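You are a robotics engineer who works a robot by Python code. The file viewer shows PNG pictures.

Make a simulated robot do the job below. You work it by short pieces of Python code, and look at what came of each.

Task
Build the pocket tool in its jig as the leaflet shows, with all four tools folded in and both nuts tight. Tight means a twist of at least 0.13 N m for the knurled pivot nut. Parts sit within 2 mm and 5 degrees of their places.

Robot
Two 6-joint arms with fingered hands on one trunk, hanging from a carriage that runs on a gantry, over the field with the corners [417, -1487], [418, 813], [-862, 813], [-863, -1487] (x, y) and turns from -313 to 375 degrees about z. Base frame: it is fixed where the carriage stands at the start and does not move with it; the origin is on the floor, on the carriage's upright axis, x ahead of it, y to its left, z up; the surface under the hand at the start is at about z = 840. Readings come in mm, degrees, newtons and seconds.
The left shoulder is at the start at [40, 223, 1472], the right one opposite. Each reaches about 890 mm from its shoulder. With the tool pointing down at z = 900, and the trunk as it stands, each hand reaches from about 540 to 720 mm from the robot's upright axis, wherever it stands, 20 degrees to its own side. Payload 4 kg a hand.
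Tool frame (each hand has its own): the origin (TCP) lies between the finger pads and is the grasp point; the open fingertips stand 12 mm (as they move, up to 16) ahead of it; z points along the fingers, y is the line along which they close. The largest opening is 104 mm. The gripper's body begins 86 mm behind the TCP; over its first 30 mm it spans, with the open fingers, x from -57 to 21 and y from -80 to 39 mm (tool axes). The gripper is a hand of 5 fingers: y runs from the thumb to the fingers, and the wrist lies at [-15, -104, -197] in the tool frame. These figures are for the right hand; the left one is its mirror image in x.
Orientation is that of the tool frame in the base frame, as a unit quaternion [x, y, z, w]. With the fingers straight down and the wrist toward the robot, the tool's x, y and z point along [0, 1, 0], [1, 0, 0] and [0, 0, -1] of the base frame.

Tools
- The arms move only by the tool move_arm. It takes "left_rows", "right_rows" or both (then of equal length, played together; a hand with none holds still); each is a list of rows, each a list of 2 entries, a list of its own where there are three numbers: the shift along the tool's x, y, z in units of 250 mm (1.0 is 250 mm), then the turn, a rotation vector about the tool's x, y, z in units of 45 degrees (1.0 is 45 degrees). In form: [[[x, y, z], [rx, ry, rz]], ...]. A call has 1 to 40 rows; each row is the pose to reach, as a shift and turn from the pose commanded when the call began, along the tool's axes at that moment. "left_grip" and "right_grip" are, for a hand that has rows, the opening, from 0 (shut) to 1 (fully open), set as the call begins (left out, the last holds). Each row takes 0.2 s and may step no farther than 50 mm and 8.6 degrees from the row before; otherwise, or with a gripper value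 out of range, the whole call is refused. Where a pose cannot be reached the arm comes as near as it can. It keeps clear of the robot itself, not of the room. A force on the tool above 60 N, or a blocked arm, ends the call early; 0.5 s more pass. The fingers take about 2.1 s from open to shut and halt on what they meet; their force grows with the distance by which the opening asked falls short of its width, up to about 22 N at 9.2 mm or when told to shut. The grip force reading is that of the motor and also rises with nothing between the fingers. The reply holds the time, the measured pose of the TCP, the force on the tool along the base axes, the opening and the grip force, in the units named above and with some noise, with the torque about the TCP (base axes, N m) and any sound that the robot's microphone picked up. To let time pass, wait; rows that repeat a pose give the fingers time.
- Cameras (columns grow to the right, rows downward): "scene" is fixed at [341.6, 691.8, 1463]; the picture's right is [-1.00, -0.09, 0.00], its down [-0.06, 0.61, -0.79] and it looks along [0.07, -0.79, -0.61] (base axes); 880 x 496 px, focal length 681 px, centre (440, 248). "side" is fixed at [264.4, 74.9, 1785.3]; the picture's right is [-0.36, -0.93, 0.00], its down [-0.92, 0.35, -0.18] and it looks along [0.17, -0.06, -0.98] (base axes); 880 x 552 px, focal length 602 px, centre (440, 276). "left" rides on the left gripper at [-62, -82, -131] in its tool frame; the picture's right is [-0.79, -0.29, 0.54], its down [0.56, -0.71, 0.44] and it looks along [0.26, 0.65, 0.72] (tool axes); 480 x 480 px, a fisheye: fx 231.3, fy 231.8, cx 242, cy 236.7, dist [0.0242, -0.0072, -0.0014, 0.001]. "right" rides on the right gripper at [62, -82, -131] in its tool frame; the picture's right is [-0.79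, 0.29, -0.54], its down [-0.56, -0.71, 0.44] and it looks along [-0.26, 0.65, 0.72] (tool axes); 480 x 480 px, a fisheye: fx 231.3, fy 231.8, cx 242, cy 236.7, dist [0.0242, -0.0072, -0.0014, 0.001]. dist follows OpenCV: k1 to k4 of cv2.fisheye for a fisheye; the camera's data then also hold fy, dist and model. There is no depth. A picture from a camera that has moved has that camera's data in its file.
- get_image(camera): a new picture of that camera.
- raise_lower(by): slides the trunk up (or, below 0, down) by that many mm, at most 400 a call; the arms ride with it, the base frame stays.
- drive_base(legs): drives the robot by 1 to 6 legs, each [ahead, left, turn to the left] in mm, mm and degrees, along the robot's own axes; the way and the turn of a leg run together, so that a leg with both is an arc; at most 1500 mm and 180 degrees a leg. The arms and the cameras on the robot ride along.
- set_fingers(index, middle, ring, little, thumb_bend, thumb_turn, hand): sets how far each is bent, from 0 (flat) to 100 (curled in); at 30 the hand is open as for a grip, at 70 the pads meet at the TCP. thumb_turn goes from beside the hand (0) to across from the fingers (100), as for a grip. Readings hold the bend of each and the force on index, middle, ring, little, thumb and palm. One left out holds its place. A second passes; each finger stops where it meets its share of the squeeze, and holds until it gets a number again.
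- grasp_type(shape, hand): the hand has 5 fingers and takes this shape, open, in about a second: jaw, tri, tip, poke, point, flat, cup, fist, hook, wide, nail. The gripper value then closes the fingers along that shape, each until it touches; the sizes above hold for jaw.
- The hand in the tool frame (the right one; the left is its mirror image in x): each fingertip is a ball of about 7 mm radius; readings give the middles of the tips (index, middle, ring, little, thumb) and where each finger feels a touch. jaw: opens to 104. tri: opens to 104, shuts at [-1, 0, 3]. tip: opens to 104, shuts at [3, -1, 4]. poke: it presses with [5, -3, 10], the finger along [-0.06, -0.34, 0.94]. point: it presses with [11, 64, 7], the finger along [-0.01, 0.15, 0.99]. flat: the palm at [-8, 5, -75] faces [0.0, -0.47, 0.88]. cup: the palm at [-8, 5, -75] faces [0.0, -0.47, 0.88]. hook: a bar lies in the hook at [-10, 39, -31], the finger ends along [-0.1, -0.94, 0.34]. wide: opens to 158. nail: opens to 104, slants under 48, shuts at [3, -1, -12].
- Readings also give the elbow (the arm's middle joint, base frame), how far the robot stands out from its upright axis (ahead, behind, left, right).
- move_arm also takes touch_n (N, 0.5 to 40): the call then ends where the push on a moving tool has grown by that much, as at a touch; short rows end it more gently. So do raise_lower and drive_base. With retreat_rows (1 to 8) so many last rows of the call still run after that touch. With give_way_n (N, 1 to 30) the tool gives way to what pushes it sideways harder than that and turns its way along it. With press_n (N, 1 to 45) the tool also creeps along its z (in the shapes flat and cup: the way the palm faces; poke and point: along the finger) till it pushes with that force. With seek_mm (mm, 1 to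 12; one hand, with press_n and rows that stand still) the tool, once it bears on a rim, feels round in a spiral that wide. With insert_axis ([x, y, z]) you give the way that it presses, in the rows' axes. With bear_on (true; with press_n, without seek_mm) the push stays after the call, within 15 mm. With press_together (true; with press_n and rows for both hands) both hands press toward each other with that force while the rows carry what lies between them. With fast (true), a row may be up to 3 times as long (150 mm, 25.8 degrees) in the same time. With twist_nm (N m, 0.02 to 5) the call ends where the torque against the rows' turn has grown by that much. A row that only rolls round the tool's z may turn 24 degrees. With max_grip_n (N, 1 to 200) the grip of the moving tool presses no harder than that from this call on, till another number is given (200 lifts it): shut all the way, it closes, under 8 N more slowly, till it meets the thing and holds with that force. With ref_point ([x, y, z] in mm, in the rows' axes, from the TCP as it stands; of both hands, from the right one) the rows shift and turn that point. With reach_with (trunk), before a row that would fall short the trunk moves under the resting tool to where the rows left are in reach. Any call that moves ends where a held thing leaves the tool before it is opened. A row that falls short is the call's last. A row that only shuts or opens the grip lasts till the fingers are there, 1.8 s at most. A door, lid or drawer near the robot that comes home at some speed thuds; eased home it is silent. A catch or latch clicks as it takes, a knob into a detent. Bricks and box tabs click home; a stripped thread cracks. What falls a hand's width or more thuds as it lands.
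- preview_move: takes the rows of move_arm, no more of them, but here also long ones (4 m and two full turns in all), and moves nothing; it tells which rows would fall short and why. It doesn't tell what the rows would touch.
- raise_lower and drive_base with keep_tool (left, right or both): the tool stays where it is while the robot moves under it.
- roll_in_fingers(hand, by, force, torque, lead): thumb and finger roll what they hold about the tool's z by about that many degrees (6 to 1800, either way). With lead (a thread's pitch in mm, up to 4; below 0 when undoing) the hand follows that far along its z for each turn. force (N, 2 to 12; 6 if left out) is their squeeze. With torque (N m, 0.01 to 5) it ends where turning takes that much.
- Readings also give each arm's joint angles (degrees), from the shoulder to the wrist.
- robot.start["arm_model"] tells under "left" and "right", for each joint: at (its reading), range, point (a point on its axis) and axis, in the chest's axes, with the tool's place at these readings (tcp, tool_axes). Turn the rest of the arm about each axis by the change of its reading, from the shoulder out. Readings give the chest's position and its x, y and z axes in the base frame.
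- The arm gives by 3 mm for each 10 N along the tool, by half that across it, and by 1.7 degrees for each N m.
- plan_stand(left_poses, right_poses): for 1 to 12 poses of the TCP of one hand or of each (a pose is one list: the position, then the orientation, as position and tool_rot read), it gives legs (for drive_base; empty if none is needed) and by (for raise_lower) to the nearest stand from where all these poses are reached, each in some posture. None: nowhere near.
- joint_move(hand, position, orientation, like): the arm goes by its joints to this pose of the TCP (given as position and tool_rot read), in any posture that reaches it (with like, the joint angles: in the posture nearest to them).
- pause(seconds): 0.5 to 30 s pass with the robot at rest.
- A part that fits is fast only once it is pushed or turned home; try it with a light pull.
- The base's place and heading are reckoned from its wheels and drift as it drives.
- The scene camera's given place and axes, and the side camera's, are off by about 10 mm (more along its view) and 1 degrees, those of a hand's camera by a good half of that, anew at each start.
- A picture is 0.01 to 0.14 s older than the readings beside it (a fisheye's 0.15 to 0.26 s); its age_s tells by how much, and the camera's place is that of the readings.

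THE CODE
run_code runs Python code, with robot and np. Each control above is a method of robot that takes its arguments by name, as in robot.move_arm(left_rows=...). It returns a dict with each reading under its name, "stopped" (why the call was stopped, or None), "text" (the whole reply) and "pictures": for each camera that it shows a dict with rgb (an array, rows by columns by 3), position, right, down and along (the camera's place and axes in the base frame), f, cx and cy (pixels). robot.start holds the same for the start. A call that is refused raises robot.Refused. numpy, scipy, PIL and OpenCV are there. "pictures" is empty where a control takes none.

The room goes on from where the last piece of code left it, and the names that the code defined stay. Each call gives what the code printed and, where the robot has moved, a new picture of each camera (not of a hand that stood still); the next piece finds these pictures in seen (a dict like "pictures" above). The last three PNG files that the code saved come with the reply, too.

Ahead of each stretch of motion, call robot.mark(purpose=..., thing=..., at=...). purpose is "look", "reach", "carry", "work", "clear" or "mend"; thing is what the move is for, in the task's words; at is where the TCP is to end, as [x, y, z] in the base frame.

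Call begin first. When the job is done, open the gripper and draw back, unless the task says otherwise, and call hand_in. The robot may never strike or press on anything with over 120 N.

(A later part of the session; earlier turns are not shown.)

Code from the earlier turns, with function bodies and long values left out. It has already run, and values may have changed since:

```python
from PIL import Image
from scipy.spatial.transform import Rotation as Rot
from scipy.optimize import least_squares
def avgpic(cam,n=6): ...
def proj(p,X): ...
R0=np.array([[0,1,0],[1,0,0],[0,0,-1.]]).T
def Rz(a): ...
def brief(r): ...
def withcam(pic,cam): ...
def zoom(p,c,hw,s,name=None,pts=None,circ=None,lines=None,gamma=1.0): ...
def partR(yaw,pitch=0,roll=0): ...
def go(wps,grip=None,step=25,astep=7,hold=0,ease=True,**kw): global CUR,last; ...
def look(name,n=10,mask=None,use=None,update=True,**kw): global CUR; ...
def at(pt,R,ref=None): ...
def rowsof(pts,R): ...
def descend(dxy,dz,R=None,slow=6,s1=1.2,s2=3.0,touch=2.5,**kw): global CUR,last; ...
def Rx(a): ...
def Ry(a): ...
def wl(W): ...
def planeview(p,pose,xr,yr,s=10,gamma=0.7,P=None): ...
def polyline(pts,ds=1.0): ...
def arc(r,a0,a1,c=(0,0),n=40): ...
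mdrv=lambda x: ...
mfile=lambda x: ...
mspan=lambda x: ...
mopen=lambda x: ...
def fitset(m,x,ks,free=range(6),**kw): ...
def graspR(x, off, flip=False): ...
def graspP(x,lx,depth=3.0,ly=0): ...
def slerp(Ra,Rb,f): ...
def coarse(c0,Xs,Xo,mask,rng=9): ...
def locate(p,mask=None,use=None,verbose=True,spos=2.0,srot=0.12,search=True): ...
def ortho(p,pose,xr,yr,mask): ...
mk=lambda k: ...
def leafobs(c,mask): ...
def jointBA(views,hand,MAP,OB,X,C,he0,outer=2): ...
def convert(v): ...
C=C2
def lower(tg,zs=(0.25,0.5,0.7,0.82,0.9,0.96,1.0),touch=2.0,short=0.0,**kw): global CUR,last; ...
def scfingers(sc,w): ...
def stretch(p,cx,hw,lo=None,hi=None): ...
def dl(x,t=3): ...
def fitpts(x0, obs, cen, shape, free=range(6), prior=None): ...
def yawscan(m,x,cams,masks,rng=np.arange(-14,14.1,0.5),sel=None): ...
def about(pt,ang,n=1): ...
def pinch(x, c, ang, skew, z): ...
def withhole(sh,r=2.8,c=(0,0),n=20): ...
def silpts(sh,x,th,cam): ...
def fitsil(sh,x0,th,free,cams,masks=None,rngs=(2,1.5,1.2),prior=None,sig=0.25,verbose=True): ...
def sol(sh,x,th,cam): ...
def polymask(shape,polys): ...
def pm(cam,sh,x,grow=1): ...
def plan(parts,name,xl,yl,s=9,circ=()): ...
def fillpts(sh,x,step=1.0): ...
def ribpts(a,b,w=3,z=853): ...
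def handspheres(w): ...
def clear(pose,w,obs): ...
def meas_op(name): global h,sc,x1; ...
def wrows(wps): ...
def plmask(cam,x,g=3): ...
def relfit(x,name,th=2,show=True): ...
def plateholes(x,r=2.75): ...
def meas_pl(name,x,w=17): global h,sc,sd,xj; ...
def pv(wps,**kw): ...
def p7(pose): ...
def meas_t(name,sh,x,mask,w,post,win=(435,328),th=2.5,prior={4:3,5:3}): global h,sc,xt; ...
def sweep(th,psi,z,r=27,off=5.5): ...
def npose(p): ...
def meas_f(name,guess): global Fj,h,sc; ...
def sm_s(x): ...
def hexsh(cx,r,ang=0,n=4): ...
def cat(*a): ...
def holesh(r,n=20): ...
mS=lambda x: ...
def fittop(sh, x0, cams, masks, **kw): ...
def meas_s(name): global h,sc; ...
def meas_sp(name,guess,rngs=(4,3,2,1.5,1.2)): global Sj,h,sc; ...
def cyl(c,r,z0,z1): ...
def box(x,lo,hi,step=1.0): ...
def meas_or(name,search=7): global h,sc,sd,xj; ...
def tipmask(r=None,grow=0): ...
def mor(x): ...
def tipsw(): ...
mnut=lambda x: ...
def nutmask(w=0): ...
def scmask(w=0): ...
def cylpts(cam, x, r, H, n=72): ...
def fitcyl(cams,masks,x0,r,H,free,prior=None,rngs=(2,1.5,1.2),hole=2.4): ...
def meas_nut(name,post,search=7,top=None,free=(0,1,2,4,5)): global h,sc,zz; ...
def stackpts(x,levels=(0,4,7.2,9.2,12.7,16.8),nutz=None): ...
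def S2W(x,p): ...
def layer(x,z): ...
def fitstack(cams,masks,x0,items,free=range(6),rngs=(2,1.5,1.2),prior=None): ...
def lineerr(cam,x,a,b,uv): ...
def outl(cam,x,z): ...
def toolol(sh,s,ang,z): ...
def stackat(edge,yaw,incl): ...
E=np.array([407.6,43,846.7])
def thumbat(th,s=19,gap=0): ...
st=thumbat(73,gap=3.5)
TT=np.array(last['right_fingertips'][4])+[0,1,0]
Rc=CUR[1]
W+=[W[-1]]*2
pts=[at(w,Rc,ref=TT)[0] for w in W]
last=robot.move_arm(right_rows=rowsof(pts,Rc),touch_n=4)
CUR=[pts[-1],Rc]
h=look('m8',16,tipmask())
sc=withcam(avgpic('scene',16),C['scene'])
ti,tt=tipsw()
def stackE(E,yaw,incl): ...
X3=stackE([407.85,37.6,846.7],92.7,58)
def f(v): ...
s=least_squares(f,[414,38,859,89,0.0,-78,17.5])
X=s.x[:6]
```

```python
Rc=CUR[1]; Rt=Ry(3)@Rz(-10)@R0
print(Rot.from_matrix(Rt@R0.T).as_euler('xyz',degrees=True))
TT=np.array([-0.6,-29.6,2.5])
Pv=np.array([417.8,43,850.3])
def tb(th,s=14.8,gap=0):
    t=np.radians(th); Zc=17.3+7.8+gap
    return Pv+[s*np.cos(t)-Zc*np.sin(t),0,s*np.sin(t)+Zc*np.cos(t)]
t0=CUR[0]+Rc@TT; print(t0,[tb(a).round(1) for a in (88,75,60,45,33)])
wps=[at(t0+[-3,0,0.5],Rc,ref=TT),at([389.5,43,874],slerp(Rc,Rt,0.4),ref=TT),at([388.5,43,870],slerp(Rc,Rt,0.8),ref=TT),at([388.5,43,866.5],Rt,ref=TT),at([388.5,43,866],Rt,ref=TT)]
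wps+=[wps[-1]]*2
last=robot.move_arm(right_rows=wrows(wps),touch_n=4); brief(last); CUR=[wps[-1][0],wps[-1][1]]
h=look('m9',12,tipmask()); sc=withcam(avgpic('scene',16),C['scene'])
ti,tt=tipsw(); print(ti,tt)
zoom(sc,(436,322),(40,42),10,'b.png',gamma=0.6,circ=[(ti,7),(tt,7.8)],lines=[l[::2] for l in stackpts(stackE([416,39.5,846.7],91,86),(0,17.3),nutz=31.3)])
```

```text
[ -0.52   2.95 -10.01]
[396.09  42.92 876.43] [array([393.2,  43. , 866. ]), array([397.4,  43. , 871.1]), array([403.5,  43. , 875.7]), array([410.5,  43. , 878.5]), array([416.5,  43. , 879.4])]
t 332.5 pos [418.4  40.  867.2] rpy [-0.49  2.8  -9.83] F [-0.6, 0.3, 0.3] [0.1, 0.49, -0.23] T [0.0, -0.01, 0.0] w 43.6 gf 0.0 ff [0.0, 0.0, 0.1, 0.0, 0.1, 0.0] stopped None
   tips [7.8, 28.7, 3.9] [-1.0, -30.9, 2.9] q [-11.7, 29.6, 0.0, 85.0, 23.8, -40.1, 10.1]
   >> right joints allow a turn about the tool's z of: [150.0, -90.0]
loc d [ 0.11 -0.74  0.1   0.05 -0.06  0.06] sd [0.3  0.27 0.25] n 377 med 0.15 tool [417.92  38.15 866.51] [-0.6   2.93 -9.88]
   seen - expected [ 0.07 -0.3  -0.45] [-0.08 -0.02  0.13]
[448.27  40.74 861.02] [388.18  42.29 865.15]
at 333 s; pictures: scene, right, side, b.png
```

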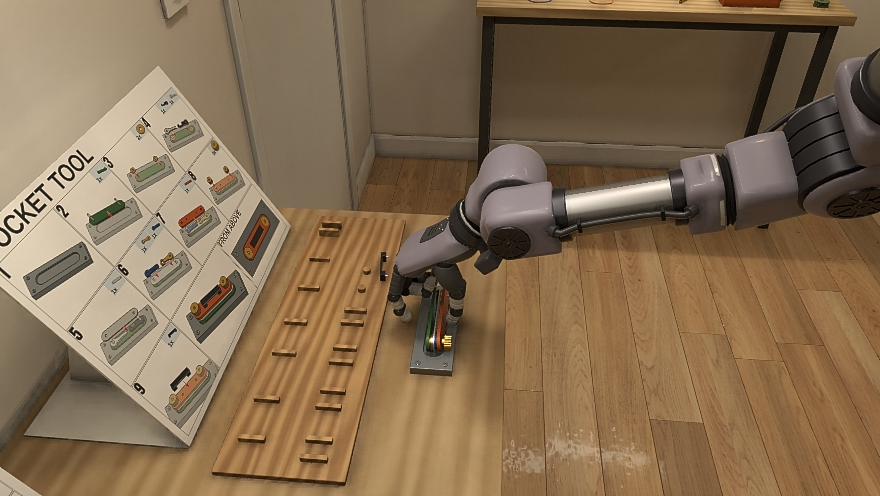

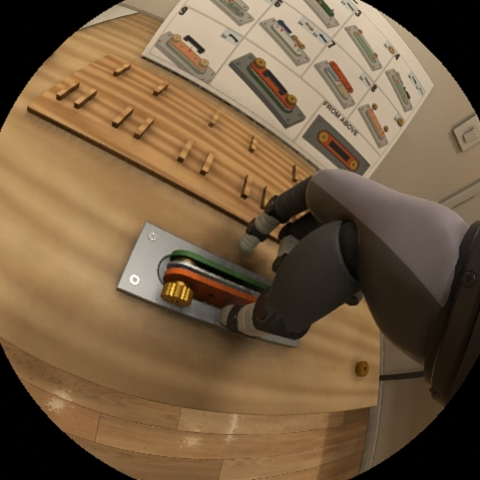

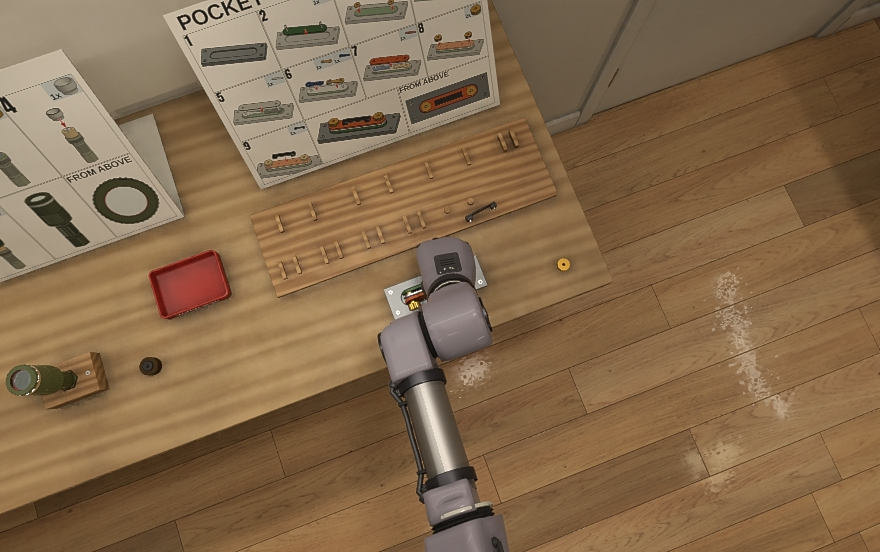

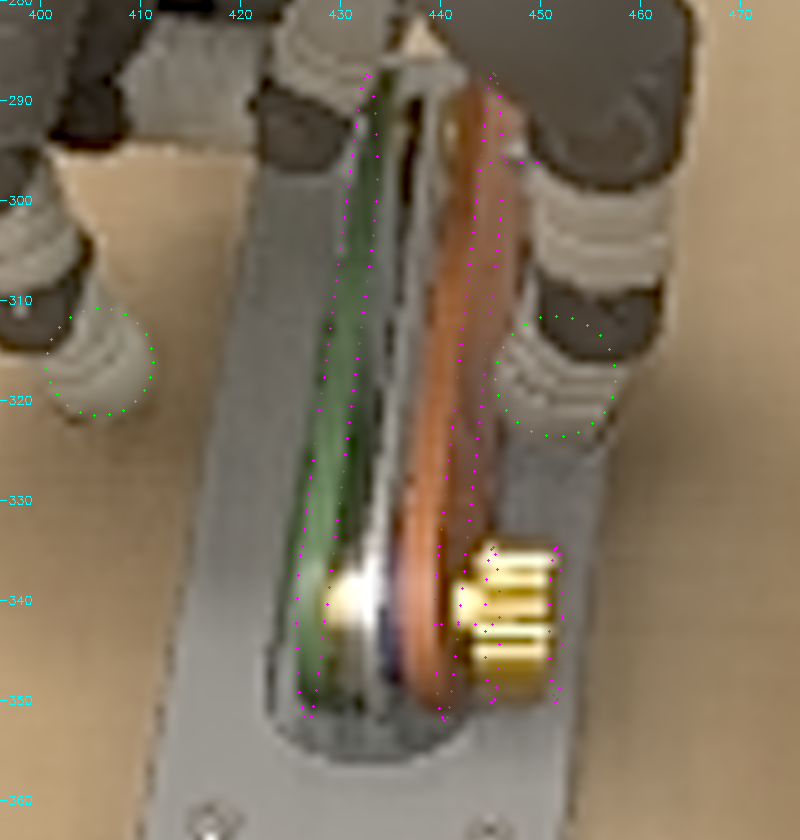

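```python
TT=np.array([-1.0,-29.9,2.9])
W=[np.array([390.5,43,865.4]),np.array([392.8,43,865.8]),tb(83),tb(78),tb(73),tb(68),tb(63),tb(58)]
W+=[W[-1]]*2
pts=[at(w,Rt,ref=TT)[0] for w in W]
last=robot.move_arm(right_rows=rowsof(pts,Rt),touch_n=5); brief(last); print(last['right_touch']); CUR=[pts[-1],Rt]
h=look('m10',12,tipmask()); sc=withcam(avgpic('scene',16),C['scene'])
ti,tt=tipsw(); print(ti,tt,W[-1])
X3=stackE([415.5,41,847],90,58)
zoom(h,(205,285),(70,55),7,'a.png',gamma=0.55,lines=stackpts(X3,(0,17.3),nutz=31.3))
zoom(sc,(430,322),(40,42),10,'b.png',gamma=0.6,circ=[(ti,7),(tt,7.8)],lines=[l[::2] for l in stackpts(X3,(0,17.3),nutz=31.3)])
```

```text
t 334.8 pos [433.7  39.7 878.2] rpy [-0.49  2.8  -9.83] F [-0.7, -0.1, 0.2] [-0.02, -0.06, 0.98] T [0.03, 0.0, 0.01] w 44.5 gf 0.0 ff [0.0, 0.0, 0.0, 0.0, 0.8, 0.0] stopped None
   tips [7.8, 28.7, 3.9] [-1.0, -30.9, 2.9] q [-9.5, 29.6, 0.0, 85.3, 23.9, -42.6, 10.0]
   >> right joints allow a turn about the tool's z of: [150.0, -90.0]
[None, None, None, None, [-0.9, -31.4, 7.9]]
loc d [-0.12 -1.03 -0.21  0.11 -0.1   0.  ] sd [0.3  0.27 0.18] n 424 med 0.12 tool [433.98  38.71 878.58] [-0.69  2.96 -9.86]
   seen - expected [-0.1  -0.09  1.08] [-0.16  0.03  0.16]
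[464.33  41.3  873.06] [404.24  42.83 877.24] [404.36  43.   876.15]
at 335 s; pictures: scene, right, side, a.png, b.png
```

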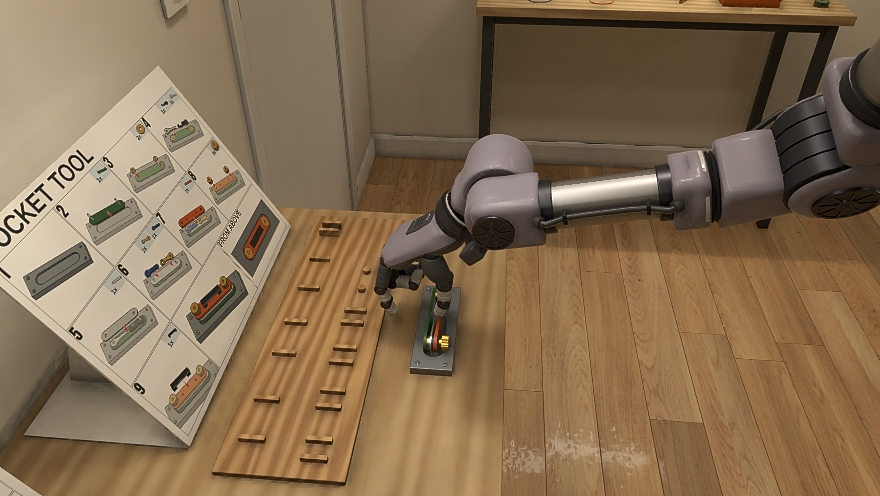

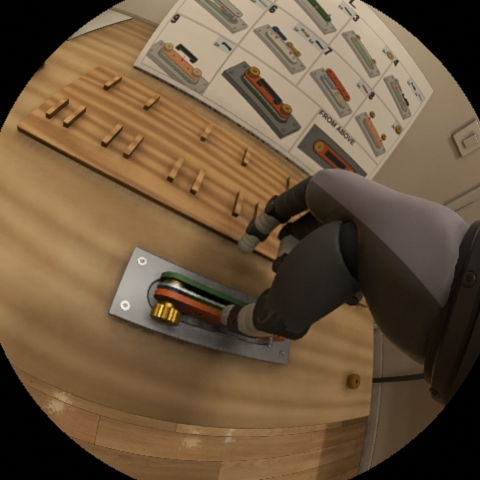

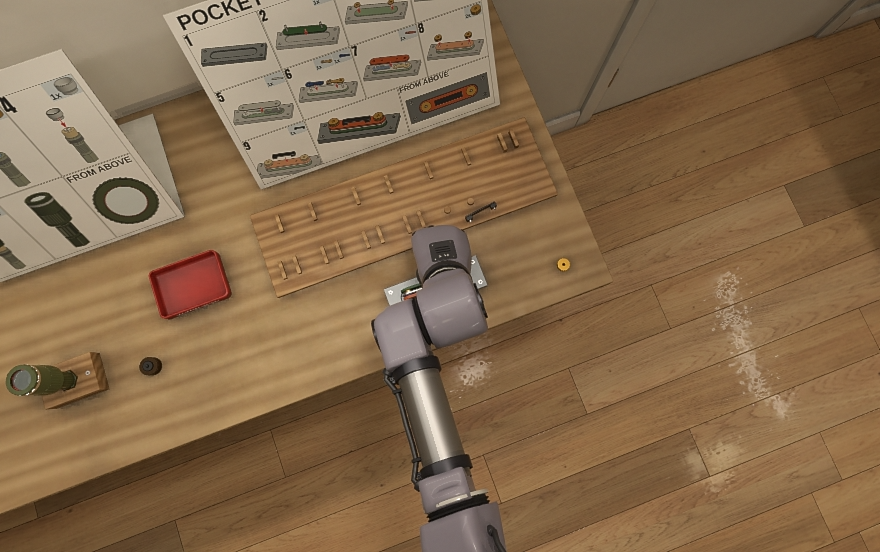

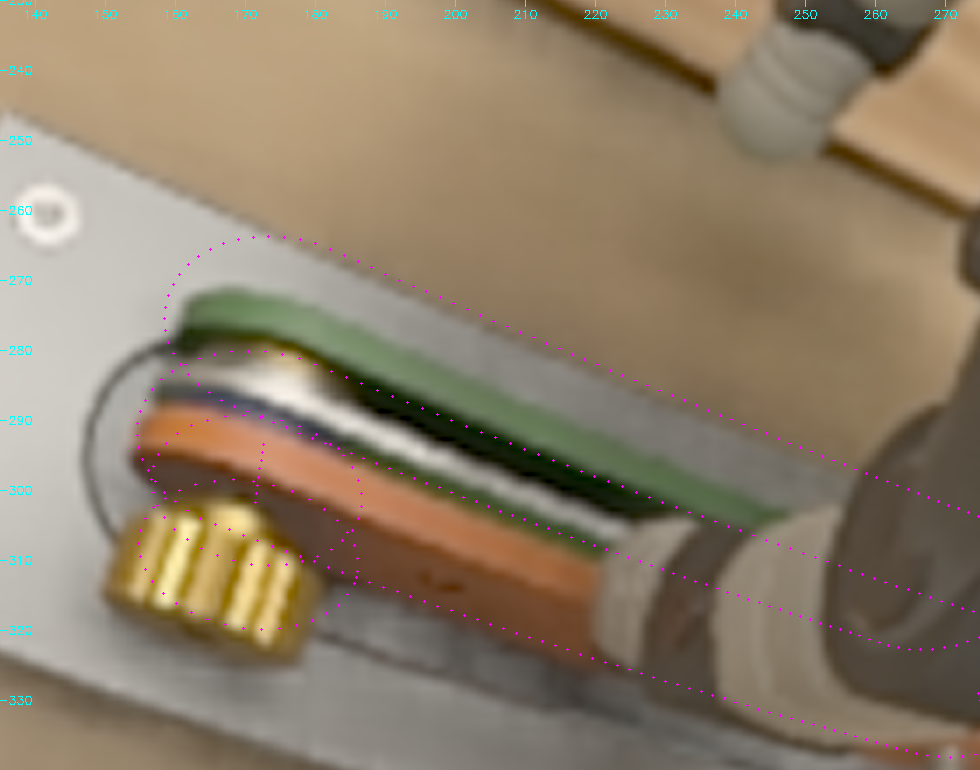

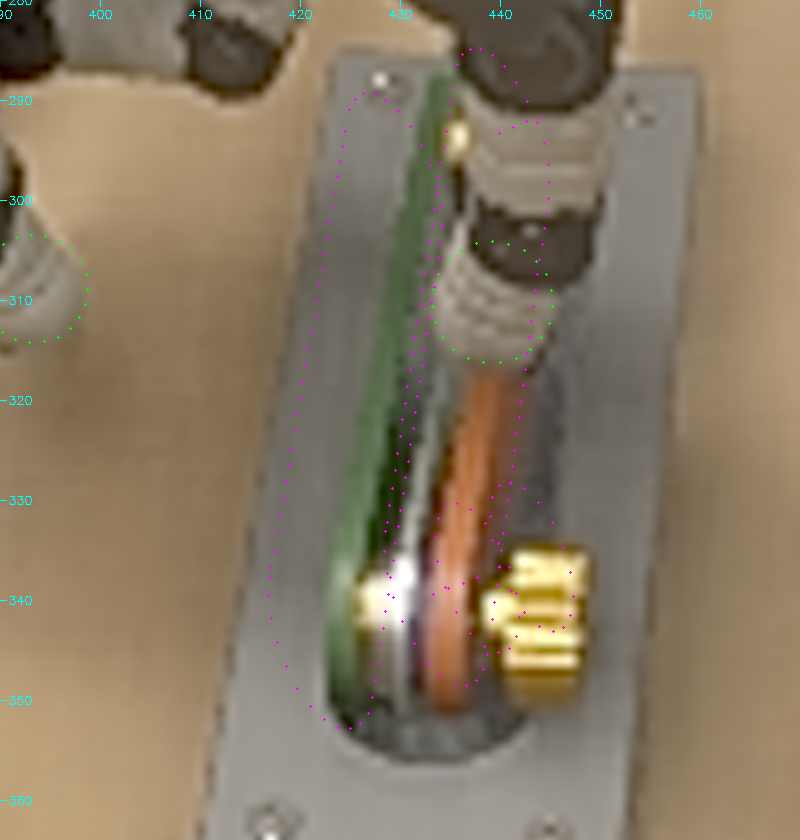

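```python
Pv=np.array([419.3,43,850.3])
def tb(th,s=13.2,gap=0):
    t=np.radians(th); Zc=16.8+5.2+gap
    return Pv+[s*np.cos(t)-Zc*np.sin(t),0,s*np.sin(t)+Zc*np.cos(t)]
print([tb(a).round(1) for a in (90,75,60,45,33)])
Rt=CUR[1]; t0=CUR[0]+Rt@TT
W=[t0+[0,0,2.5],t0+[-5,0,3.5],np.array([392,43,878]),np.array([390,43,872]),np.array([390,43,866]),np.array([391,43,863.2]),np.array([394,43,863.0]),np.array([396,43,863.2]),tb(90),tb(85),tb(80),tb(75),tb(70),tb(65),tb(60)]
W+=[W[-1]]*2
pts=[at(w,Rt,ref=TT)[0] for w in W]
last=robot.move_arm(right_rows=rowsof(pts,Rt),touch_n=6); brief(last); print(last['right_touch']); CUR=[pts[-1],Rt]
h=look('m11',12,tipmask()); sc=withcam(avgpic('scene',16),C['scene'])
ti,tt=tipsw(); print(ti,tt,W[-1])
X3=stackE([417.3,41,847],90,60)
zoom(h,(200,290),(70,55),7,'a.png',gamma=0.55,lines=stackpts(X3,(0,17.3),nutz=31.3))
zoom(sc,(430,322),(40,42),10,'b.png',gamma=0.6,circ=[(ti,5.2),(tt,5.2)],lines=[l[::2] for l in stackpts(X3,(0,17.3),nutz=31.3)])
```

```text
[array([397.3,  43. , 863.5]), array([401.5,  43. , 868.7]), array([406.8,  43. , 872.7]), array([413.1,  43. , 875.2]), array([418.4,  43. , 875.9])]
t 338.9 pos [436.4  39.2 874.1] rpy [-0.57  2.88 -9.83] F [-3.1, 1.4, 7.8]  T [0.03, 0.17, -0.06] w 46.4 gf 0.1 ff [0.0, 0.0, 0.0, 0.0, 0.1, 0.1] stopped stopped in row 16 (right hand): the force on the tool changed by as much as was asked; the commanded pose now lies on the row's line, as far along as the tool got
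   tips [7.8, 28.7, 3.9] [-0.3, -33.6, 3.5] q [-8.8, 29.1, 0.0, 84.1, 23.8, -42.4, 9.3]
   >> right joints allow a turn about the tool's z of: [150.0, -90.0]
   >> stopped in row 16 (right hand): the force on the tool changed by as much as was asked; the commanded pose now lies on the row's line, as far along as the tool got
Traceback (most recent call last):
  File "code193", line 10, in <module>
    last=robot.move_arm(right_rows=rowsof(pts,Rt),touch_n=6); brief(last); print(last['right_touch']); CUR=[pts[-1],Rt]
                                                                                 ~~~~^^^^^^^^^^^^^^^
KeyError: 'right_touch'
at 339 s; pictures: scene, right, side
```

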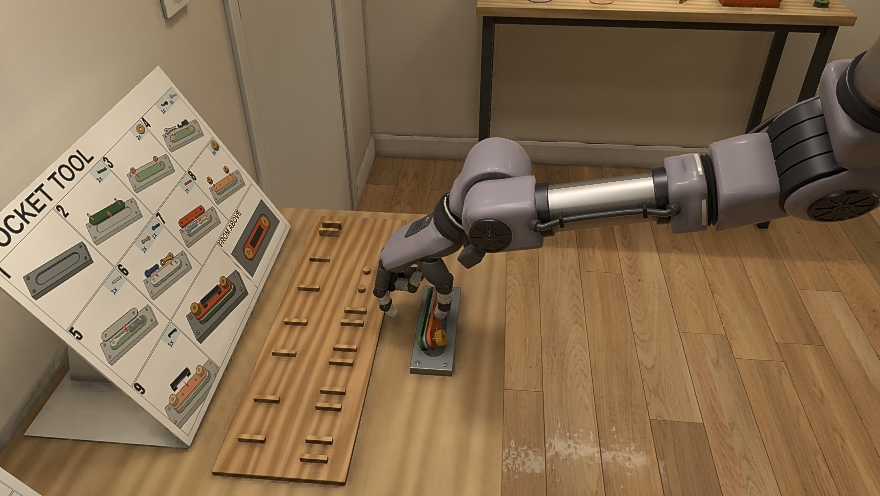

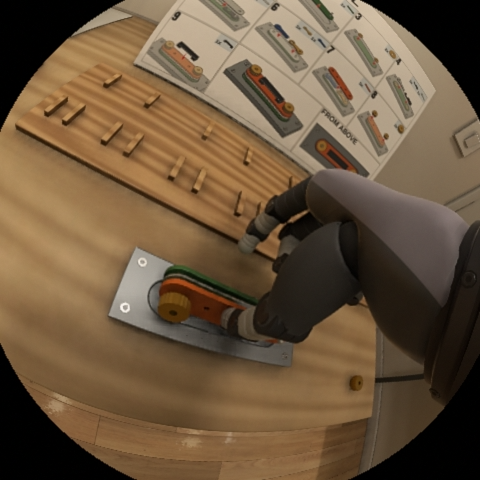

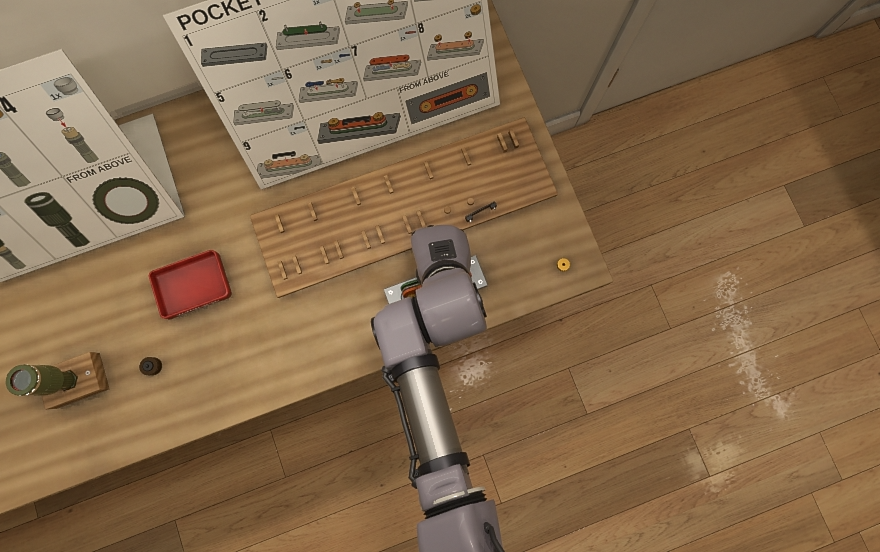

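```python
CUR=[pts[-1],Rt]
h=look('m11',12,tipmask()); sc=withcam(avgpic('scene',16),C['scene'])
ti,tt=tipsw(); print(ti,tt,W[-1])
X3=stackE([417.3,41,847],90,55)
a=zoom(h,(200,295),(65,45),7,None,gamma=0.55,lines=stackpts(X3,(0,17.3),nutz=31.3)); b=zoom(h,(200,295),(65,45),7,None,gamma=0.55)
Image.fromarray(np.vstack([a,b])).save('a.png')
a=zoom(sc,(434,322),(24,42),11,None,gamma=0.6,circ=[(ti,5.2),(tt,5.2)],lines=[l[::2] for l in stackpts(X3,(0,17.3),nutz=31.3)]); b=zoom(sc,(434,322),(24,42),11,None,gamma=0.6)
Image.fromarray(np.hstack([a,b])).save('b.png')
```

```text
loc d [-0.51  1.79 -0.05  0.06 -0.08  0.07] sd [0.29 0.27 0.19] n 415 med 0.13 tool [435.04  38.87 874.05] [-0.72  3.   -9.9 ]
   seen - expected [-1.56 -0.01 -0.02] [-0.02  0.05 -0.03]
[465.38  41.44 868.5 ] [402.73  44.16 872.27] [406.85  43.   872.73]
at 345 s; pictures: a.png, b.png
```

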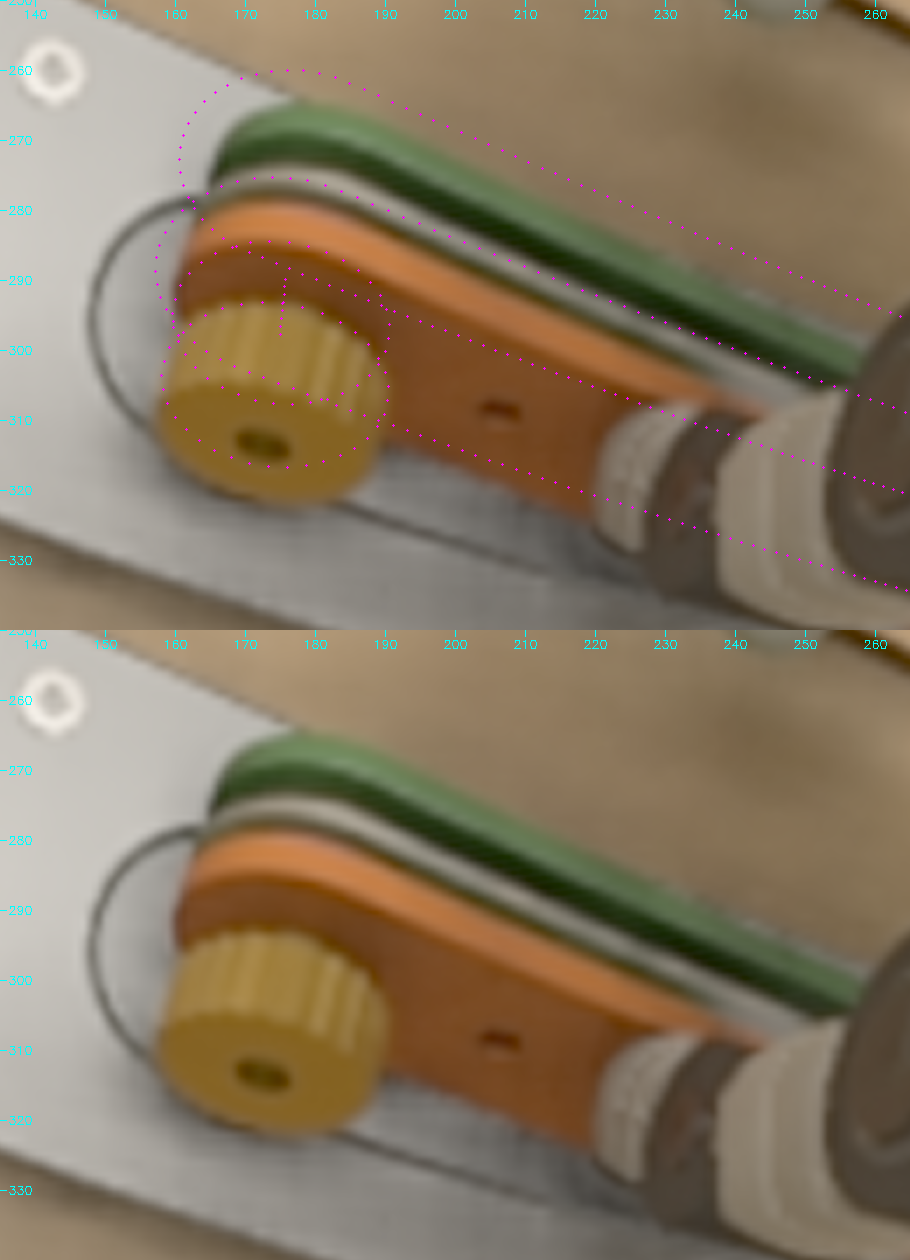

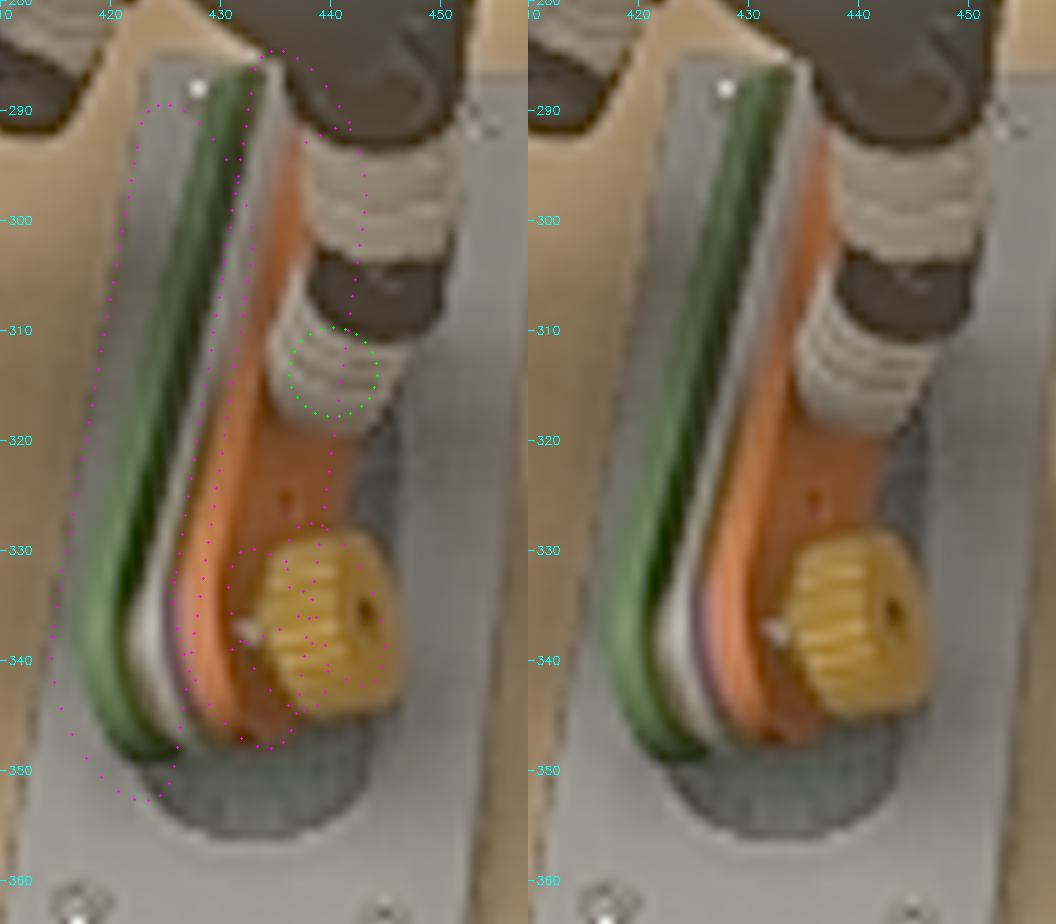

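```python
def f(v):
    x=v[:6]; zo=v[6]; r=[]
    for uv in ((427.3,300),(422.3,320),(419.3,333)): r.append(lineerr(sc,x,(-50,-12,2),(50,-12,2),uv))
    for uv in ((432.7,315),(429.3,330)): r.append(lineerr(sc,x,(-50,-12,zo-2),(50,-12,zo-2),uv))
    for uv in ((442.3,321),(441.5,327)): r.append(0.5*lineerr(sc,x,(-50,12,zo),(50,12,zo),uv))
    g=outl(sc,x,0); o=outl(sc,x,zo-4); r+=[g[:,1].max()-349.6,o[:,1].max()-347.9]
    r+=list(proj(sc,S2W(x,(22,0,zo))[0])-(436,325.4))+list(proj(h,S2W(x,(22,0,zo))[0])-(206.3,308.7))
    r+=list(proj(sc,S2W(x,(44,0,v[7]))[0])-(443.3,335.7))+list(proj(h,S2W(x,(44,0,v[7]))[0])-(172.5,313.3))
    for uv in ((195,270.3),(240,292.3)): r.append(lineerr(h,x,(-50,-12,0),(50,-12,0),uv))
    for uv in ((195,291.5),(220,303.5)): r.append(lineerr(h,x,(-50,-12,zo),(50,-12,zo),uv))
    for uv in ((195,314.8),(215,322)): r.append(lineerr(h,x,(-50,12,zo),(50,12,zo),uv))
    r+=[outl(h,x,zo)[:,0].min()-159.8,outl(h,x,4)[:,0].min()-165,x[4]/1.5]
    return np.array(r)
s=least_squares(f,[423,40,859,87,0.0,-62,17,31.3]); X=s.x[:6]; print(s.x,s.fun.round(1))
print('green lower',S2W(X,[(44,12,0),(-44,12,0)]),'orange lower',S2W(X,[(44,12,s.x[6]),(-44,12,s.x[6])]),'tops',S2W(X,[(4,-12,0),(4,-12,8),(4,-12,17)]))
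print('thumb in stack frame',(tt-X[:3])@partR(*X[3:6]))
zoom(h,(200,295),(65,45),7,'a.png',gamma=0.55,lines=stackpts(X,(0,s.x[6]),nutz=s.x[7]))
zoom(sc,(434,322),(24,42),11,'b.png',gamma=0.6,circ=[(tt,5.2)],lines=[l[::2] for l in stackpts(X,(0,s.x[6]),nutz=s.x[7])])
```

```text
[420.4   37.66 860.01  86.7    0.17 -70.24  16.65  30.08] [-0.6 -0.6 -0.4 -0.2 -0.1  0.1  0.3 -0.   0.3  0.5  0.7  0.6  0.2  0.5  0.9  0.5 -0.   0.6  0.6  0.   0.6  0.3 -0.5 -0.1 -0.4  0.1]
green lower [[418.89  81.85 848.85]
 [413.82  -6.   848.59]] orange lower [[403.25  82.73 854.47]
 [398.18  -5.12 854.21]] tops [[424.68  41.38 871.31]
 [417.16  41.81 874.02]
 [408.71  42.29 877.06]]
thumb in stack frame [ 5.51 -5.43 21.1 ]
at 345 s; pictures: a.png, b.png
```

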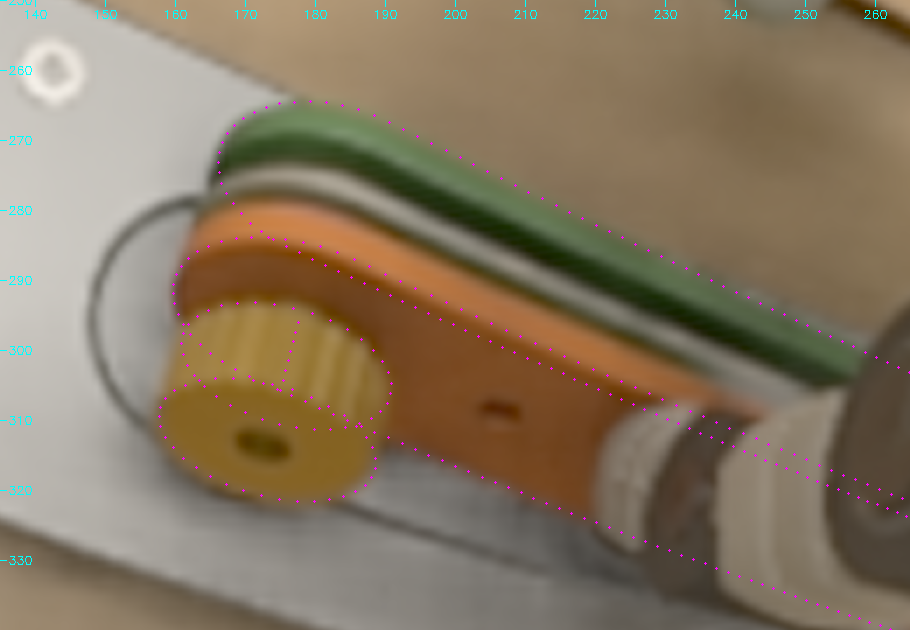

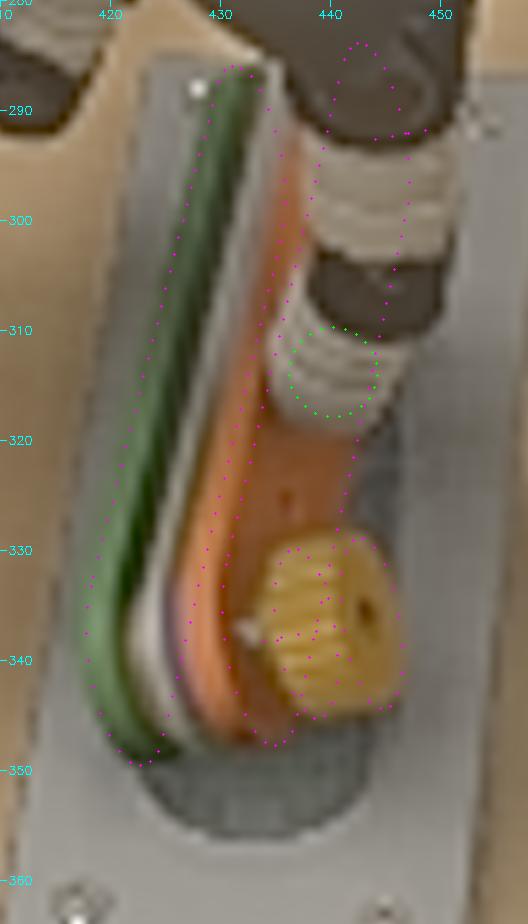

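```python
Rt=CUR[1]; p0=CUR[0]
pts=[p0+d for d in ([0,0,1.2],[0,0,2.4],[0.2,0,3.5],[0.2,0,3.5],[0.2,0,3.5])]
last=robot.move_arm(right_rows=rowsof(pts,Rt)); brief(last); print(last.get('right_touch')); CUR=[pts[-1],Rt]
h=look('m12',12,tipmask()); sc=withcam(avgpic('scene',16),C['scene'])
ti,tt=tipsw(); print(ti,tt)
X3=stackE([416.35,37.9,848.7],86.7,60)
zoom(h,(200,295),(65,45),7,'a.png',gamma=0.55,lines=stackpts(X3,(0,16.7),nutz=30.1))
a=zoom(sc,(432,322),(24,42),11,None,gamma=0.6,circ=[(tt,5.2)],lines=[l[::2] for l in stackpts(X3,(0,16.7),nutz=30.1)]); b=zoom(sc,(432,322),(24,42),11,None,gamma=0.6)
Image.fromarray(np.hstack([a,b])).save('b.png')
```

```text
t 348.6 pos [435.3  41.1 877.7] rpy [-0.57  2.88 -9.83] F [-1.7, 0.5, 4.6] [-0.82, 0.29, 3.02] T [0.04, 0.12, -0.01] w 45.9 gf 0.2 ff [0.1, 0.1, 0.1, 0.0, 0.2, 0.0] stopped None
   tips [7.8, 28.7, 3.9] [-1.2, -31.7, 3.2] q [-9.1, 29.3, 0.0, 84.9, 23.7, -42.8, 9.8]
   >> right joints allow a turn about the tool's z of: [150.0, -90.0]
None
loc d [ 0.12 -1.06  0.61  0.08 -0.08  0.08] sd [0.29 0.29 0.21] n 416 med 0.14 tool [435.7   39.63 877.21] [-0.61  3.05 -9.88]
   seen - expected [ 0.46  0.76 -0.34] [0.12 0.02 0.01]
[466.04  42.22 871.66] [405.11  43.7  875.66]
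at 353 s; pictures: scene, right, side, a.png, b.png
```

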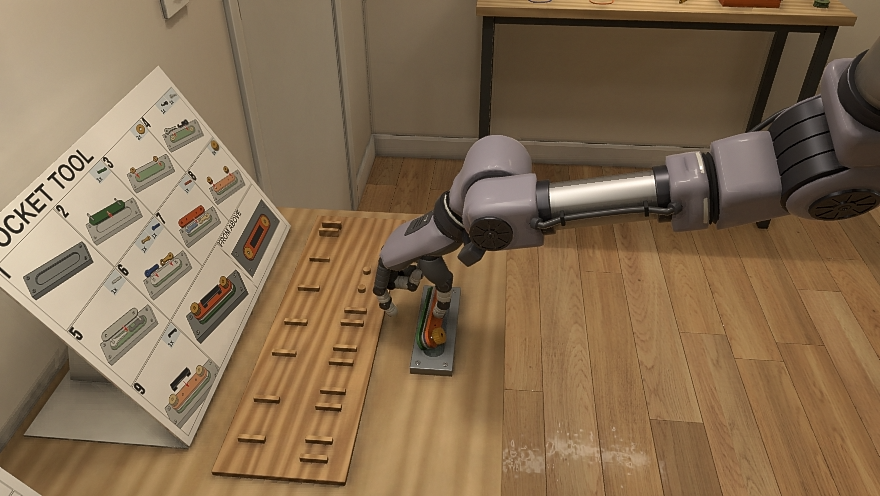

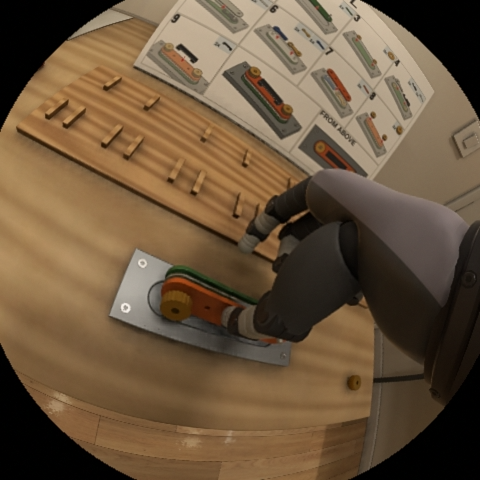

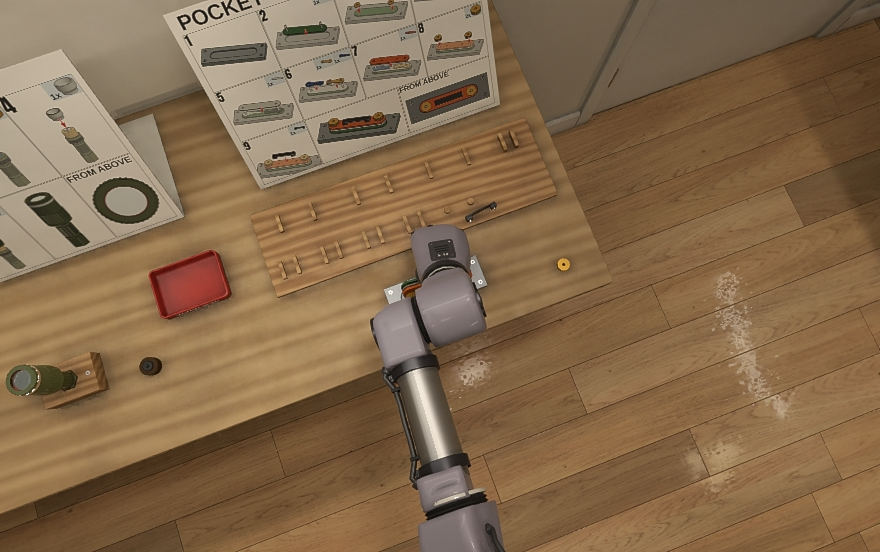

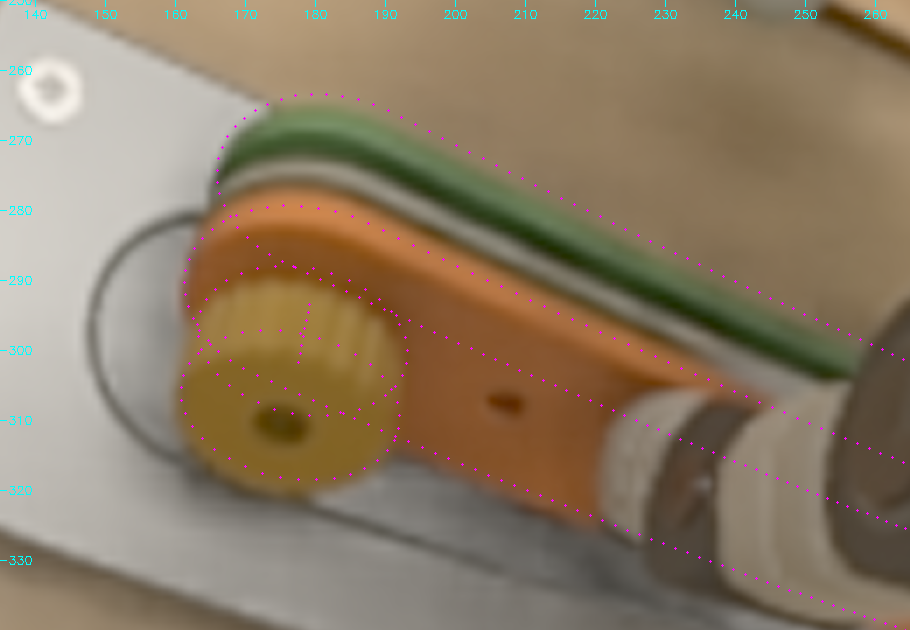

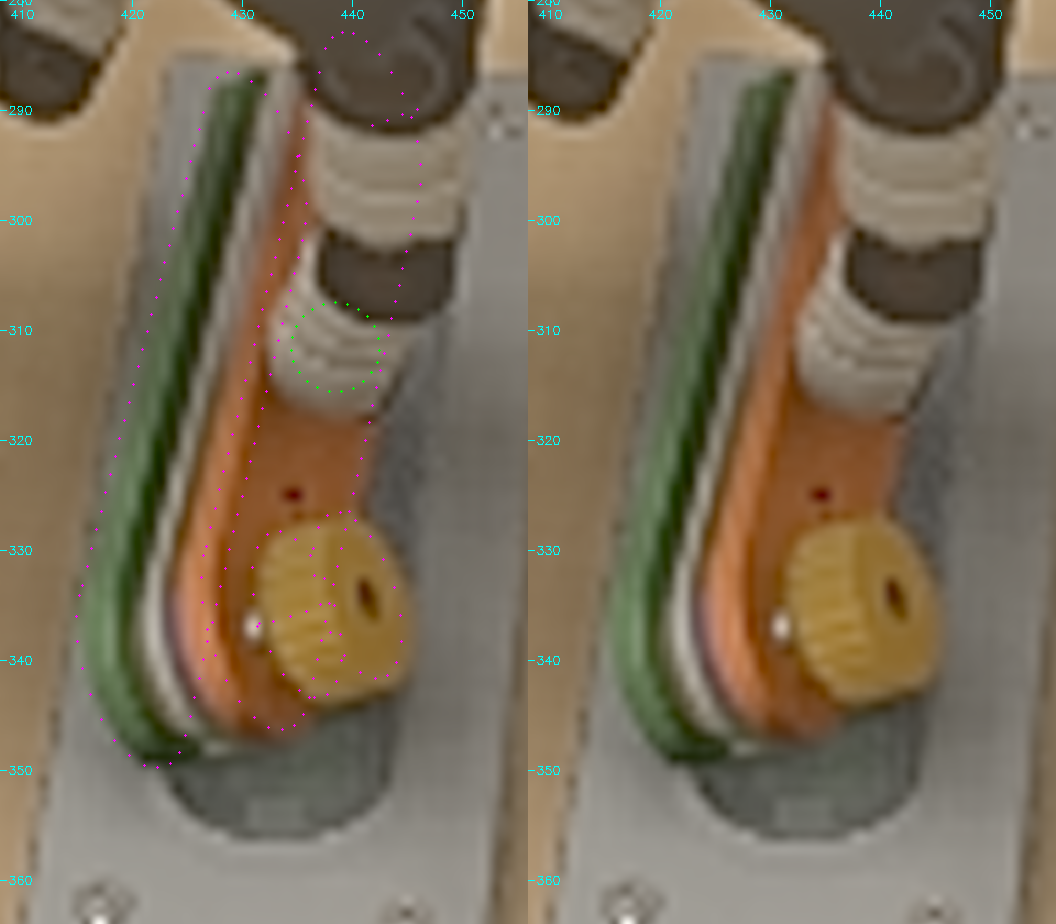

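```python
Rt=CUR[1]; p0=CUR[0]
D=[(0.6,1.4),(2,2.9),(3.8,4.2),(5.8,5.2),(7.8,5.9),(9.8,6.4),(11.8,6.7),(13.8,6.9),(15.5,7),(15.5,7),(15.5,7)]
pts=[p0+[a,0,b] for a,b in D]
last=robot.move_arm(right_rows=rowsof(pts,Rt),touch_n=5); brief(last); print(last.get('right_touch')); CUR=[pts[-1],Rt]
h=look('m13',12,tipmask(),search=10); sc=withcam(avgpic('scene',16),C['scene'])
ti,tt=tipsw(); print(ti,tt)
zoom(h,(200,305),(70,50),7,'a.png',gamma=0.55)
zoom(sc,(428,322),(32,42),11,'b.png',gamma=0.6,circ=[(tt,5.2)])
```

```text
t 357.4 pos [450.5  40.9 883.9] rpy [-0.41  2.89 -9.83] F [-0.1, 0.2, 1.2]  T [0.01, 0.05, 0.02] w 44.8 gf 0.2 ff [0.0, 0.0, 0.1, 0.0, 0.1, 0.0] stopped stopped in row 10 (right hand): the force on the tool changed by as much as was asked; the commanded pose now lies on the row's line, as far along as the tool got
   tips [7.8, 28.7, 3.9] [0.1, -29.8, 3.1] q [-7.0, 29.1, 0.0, 84.5, 23.8, -44.4, 9.3]
   >> right joints allow a turn about the tool's z of: [140.0, -90.0]
   >> stopped in row 10 (right hand): the force on the tool changed by as much as was asked; the commanded pose now lies on the row's line, as far along as the tool got
None
loc d [-0.6  -1.13 -0.23  0.08 -0.11  0.05] sd [0.29 0.27 0.17] n 416 med 0.15 tool [449.39  39.43 885.51] [-0.71  2.95 -9.93]
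   seen - expected [-1.8  -0.19  1.3 ] [-0.12 -0.08 -0.04]
[479.75  41.99 880.  ] [420.91  44.48 883.9 ]
at 362 s; pictures: scene, right, side, a.png, b.png
```

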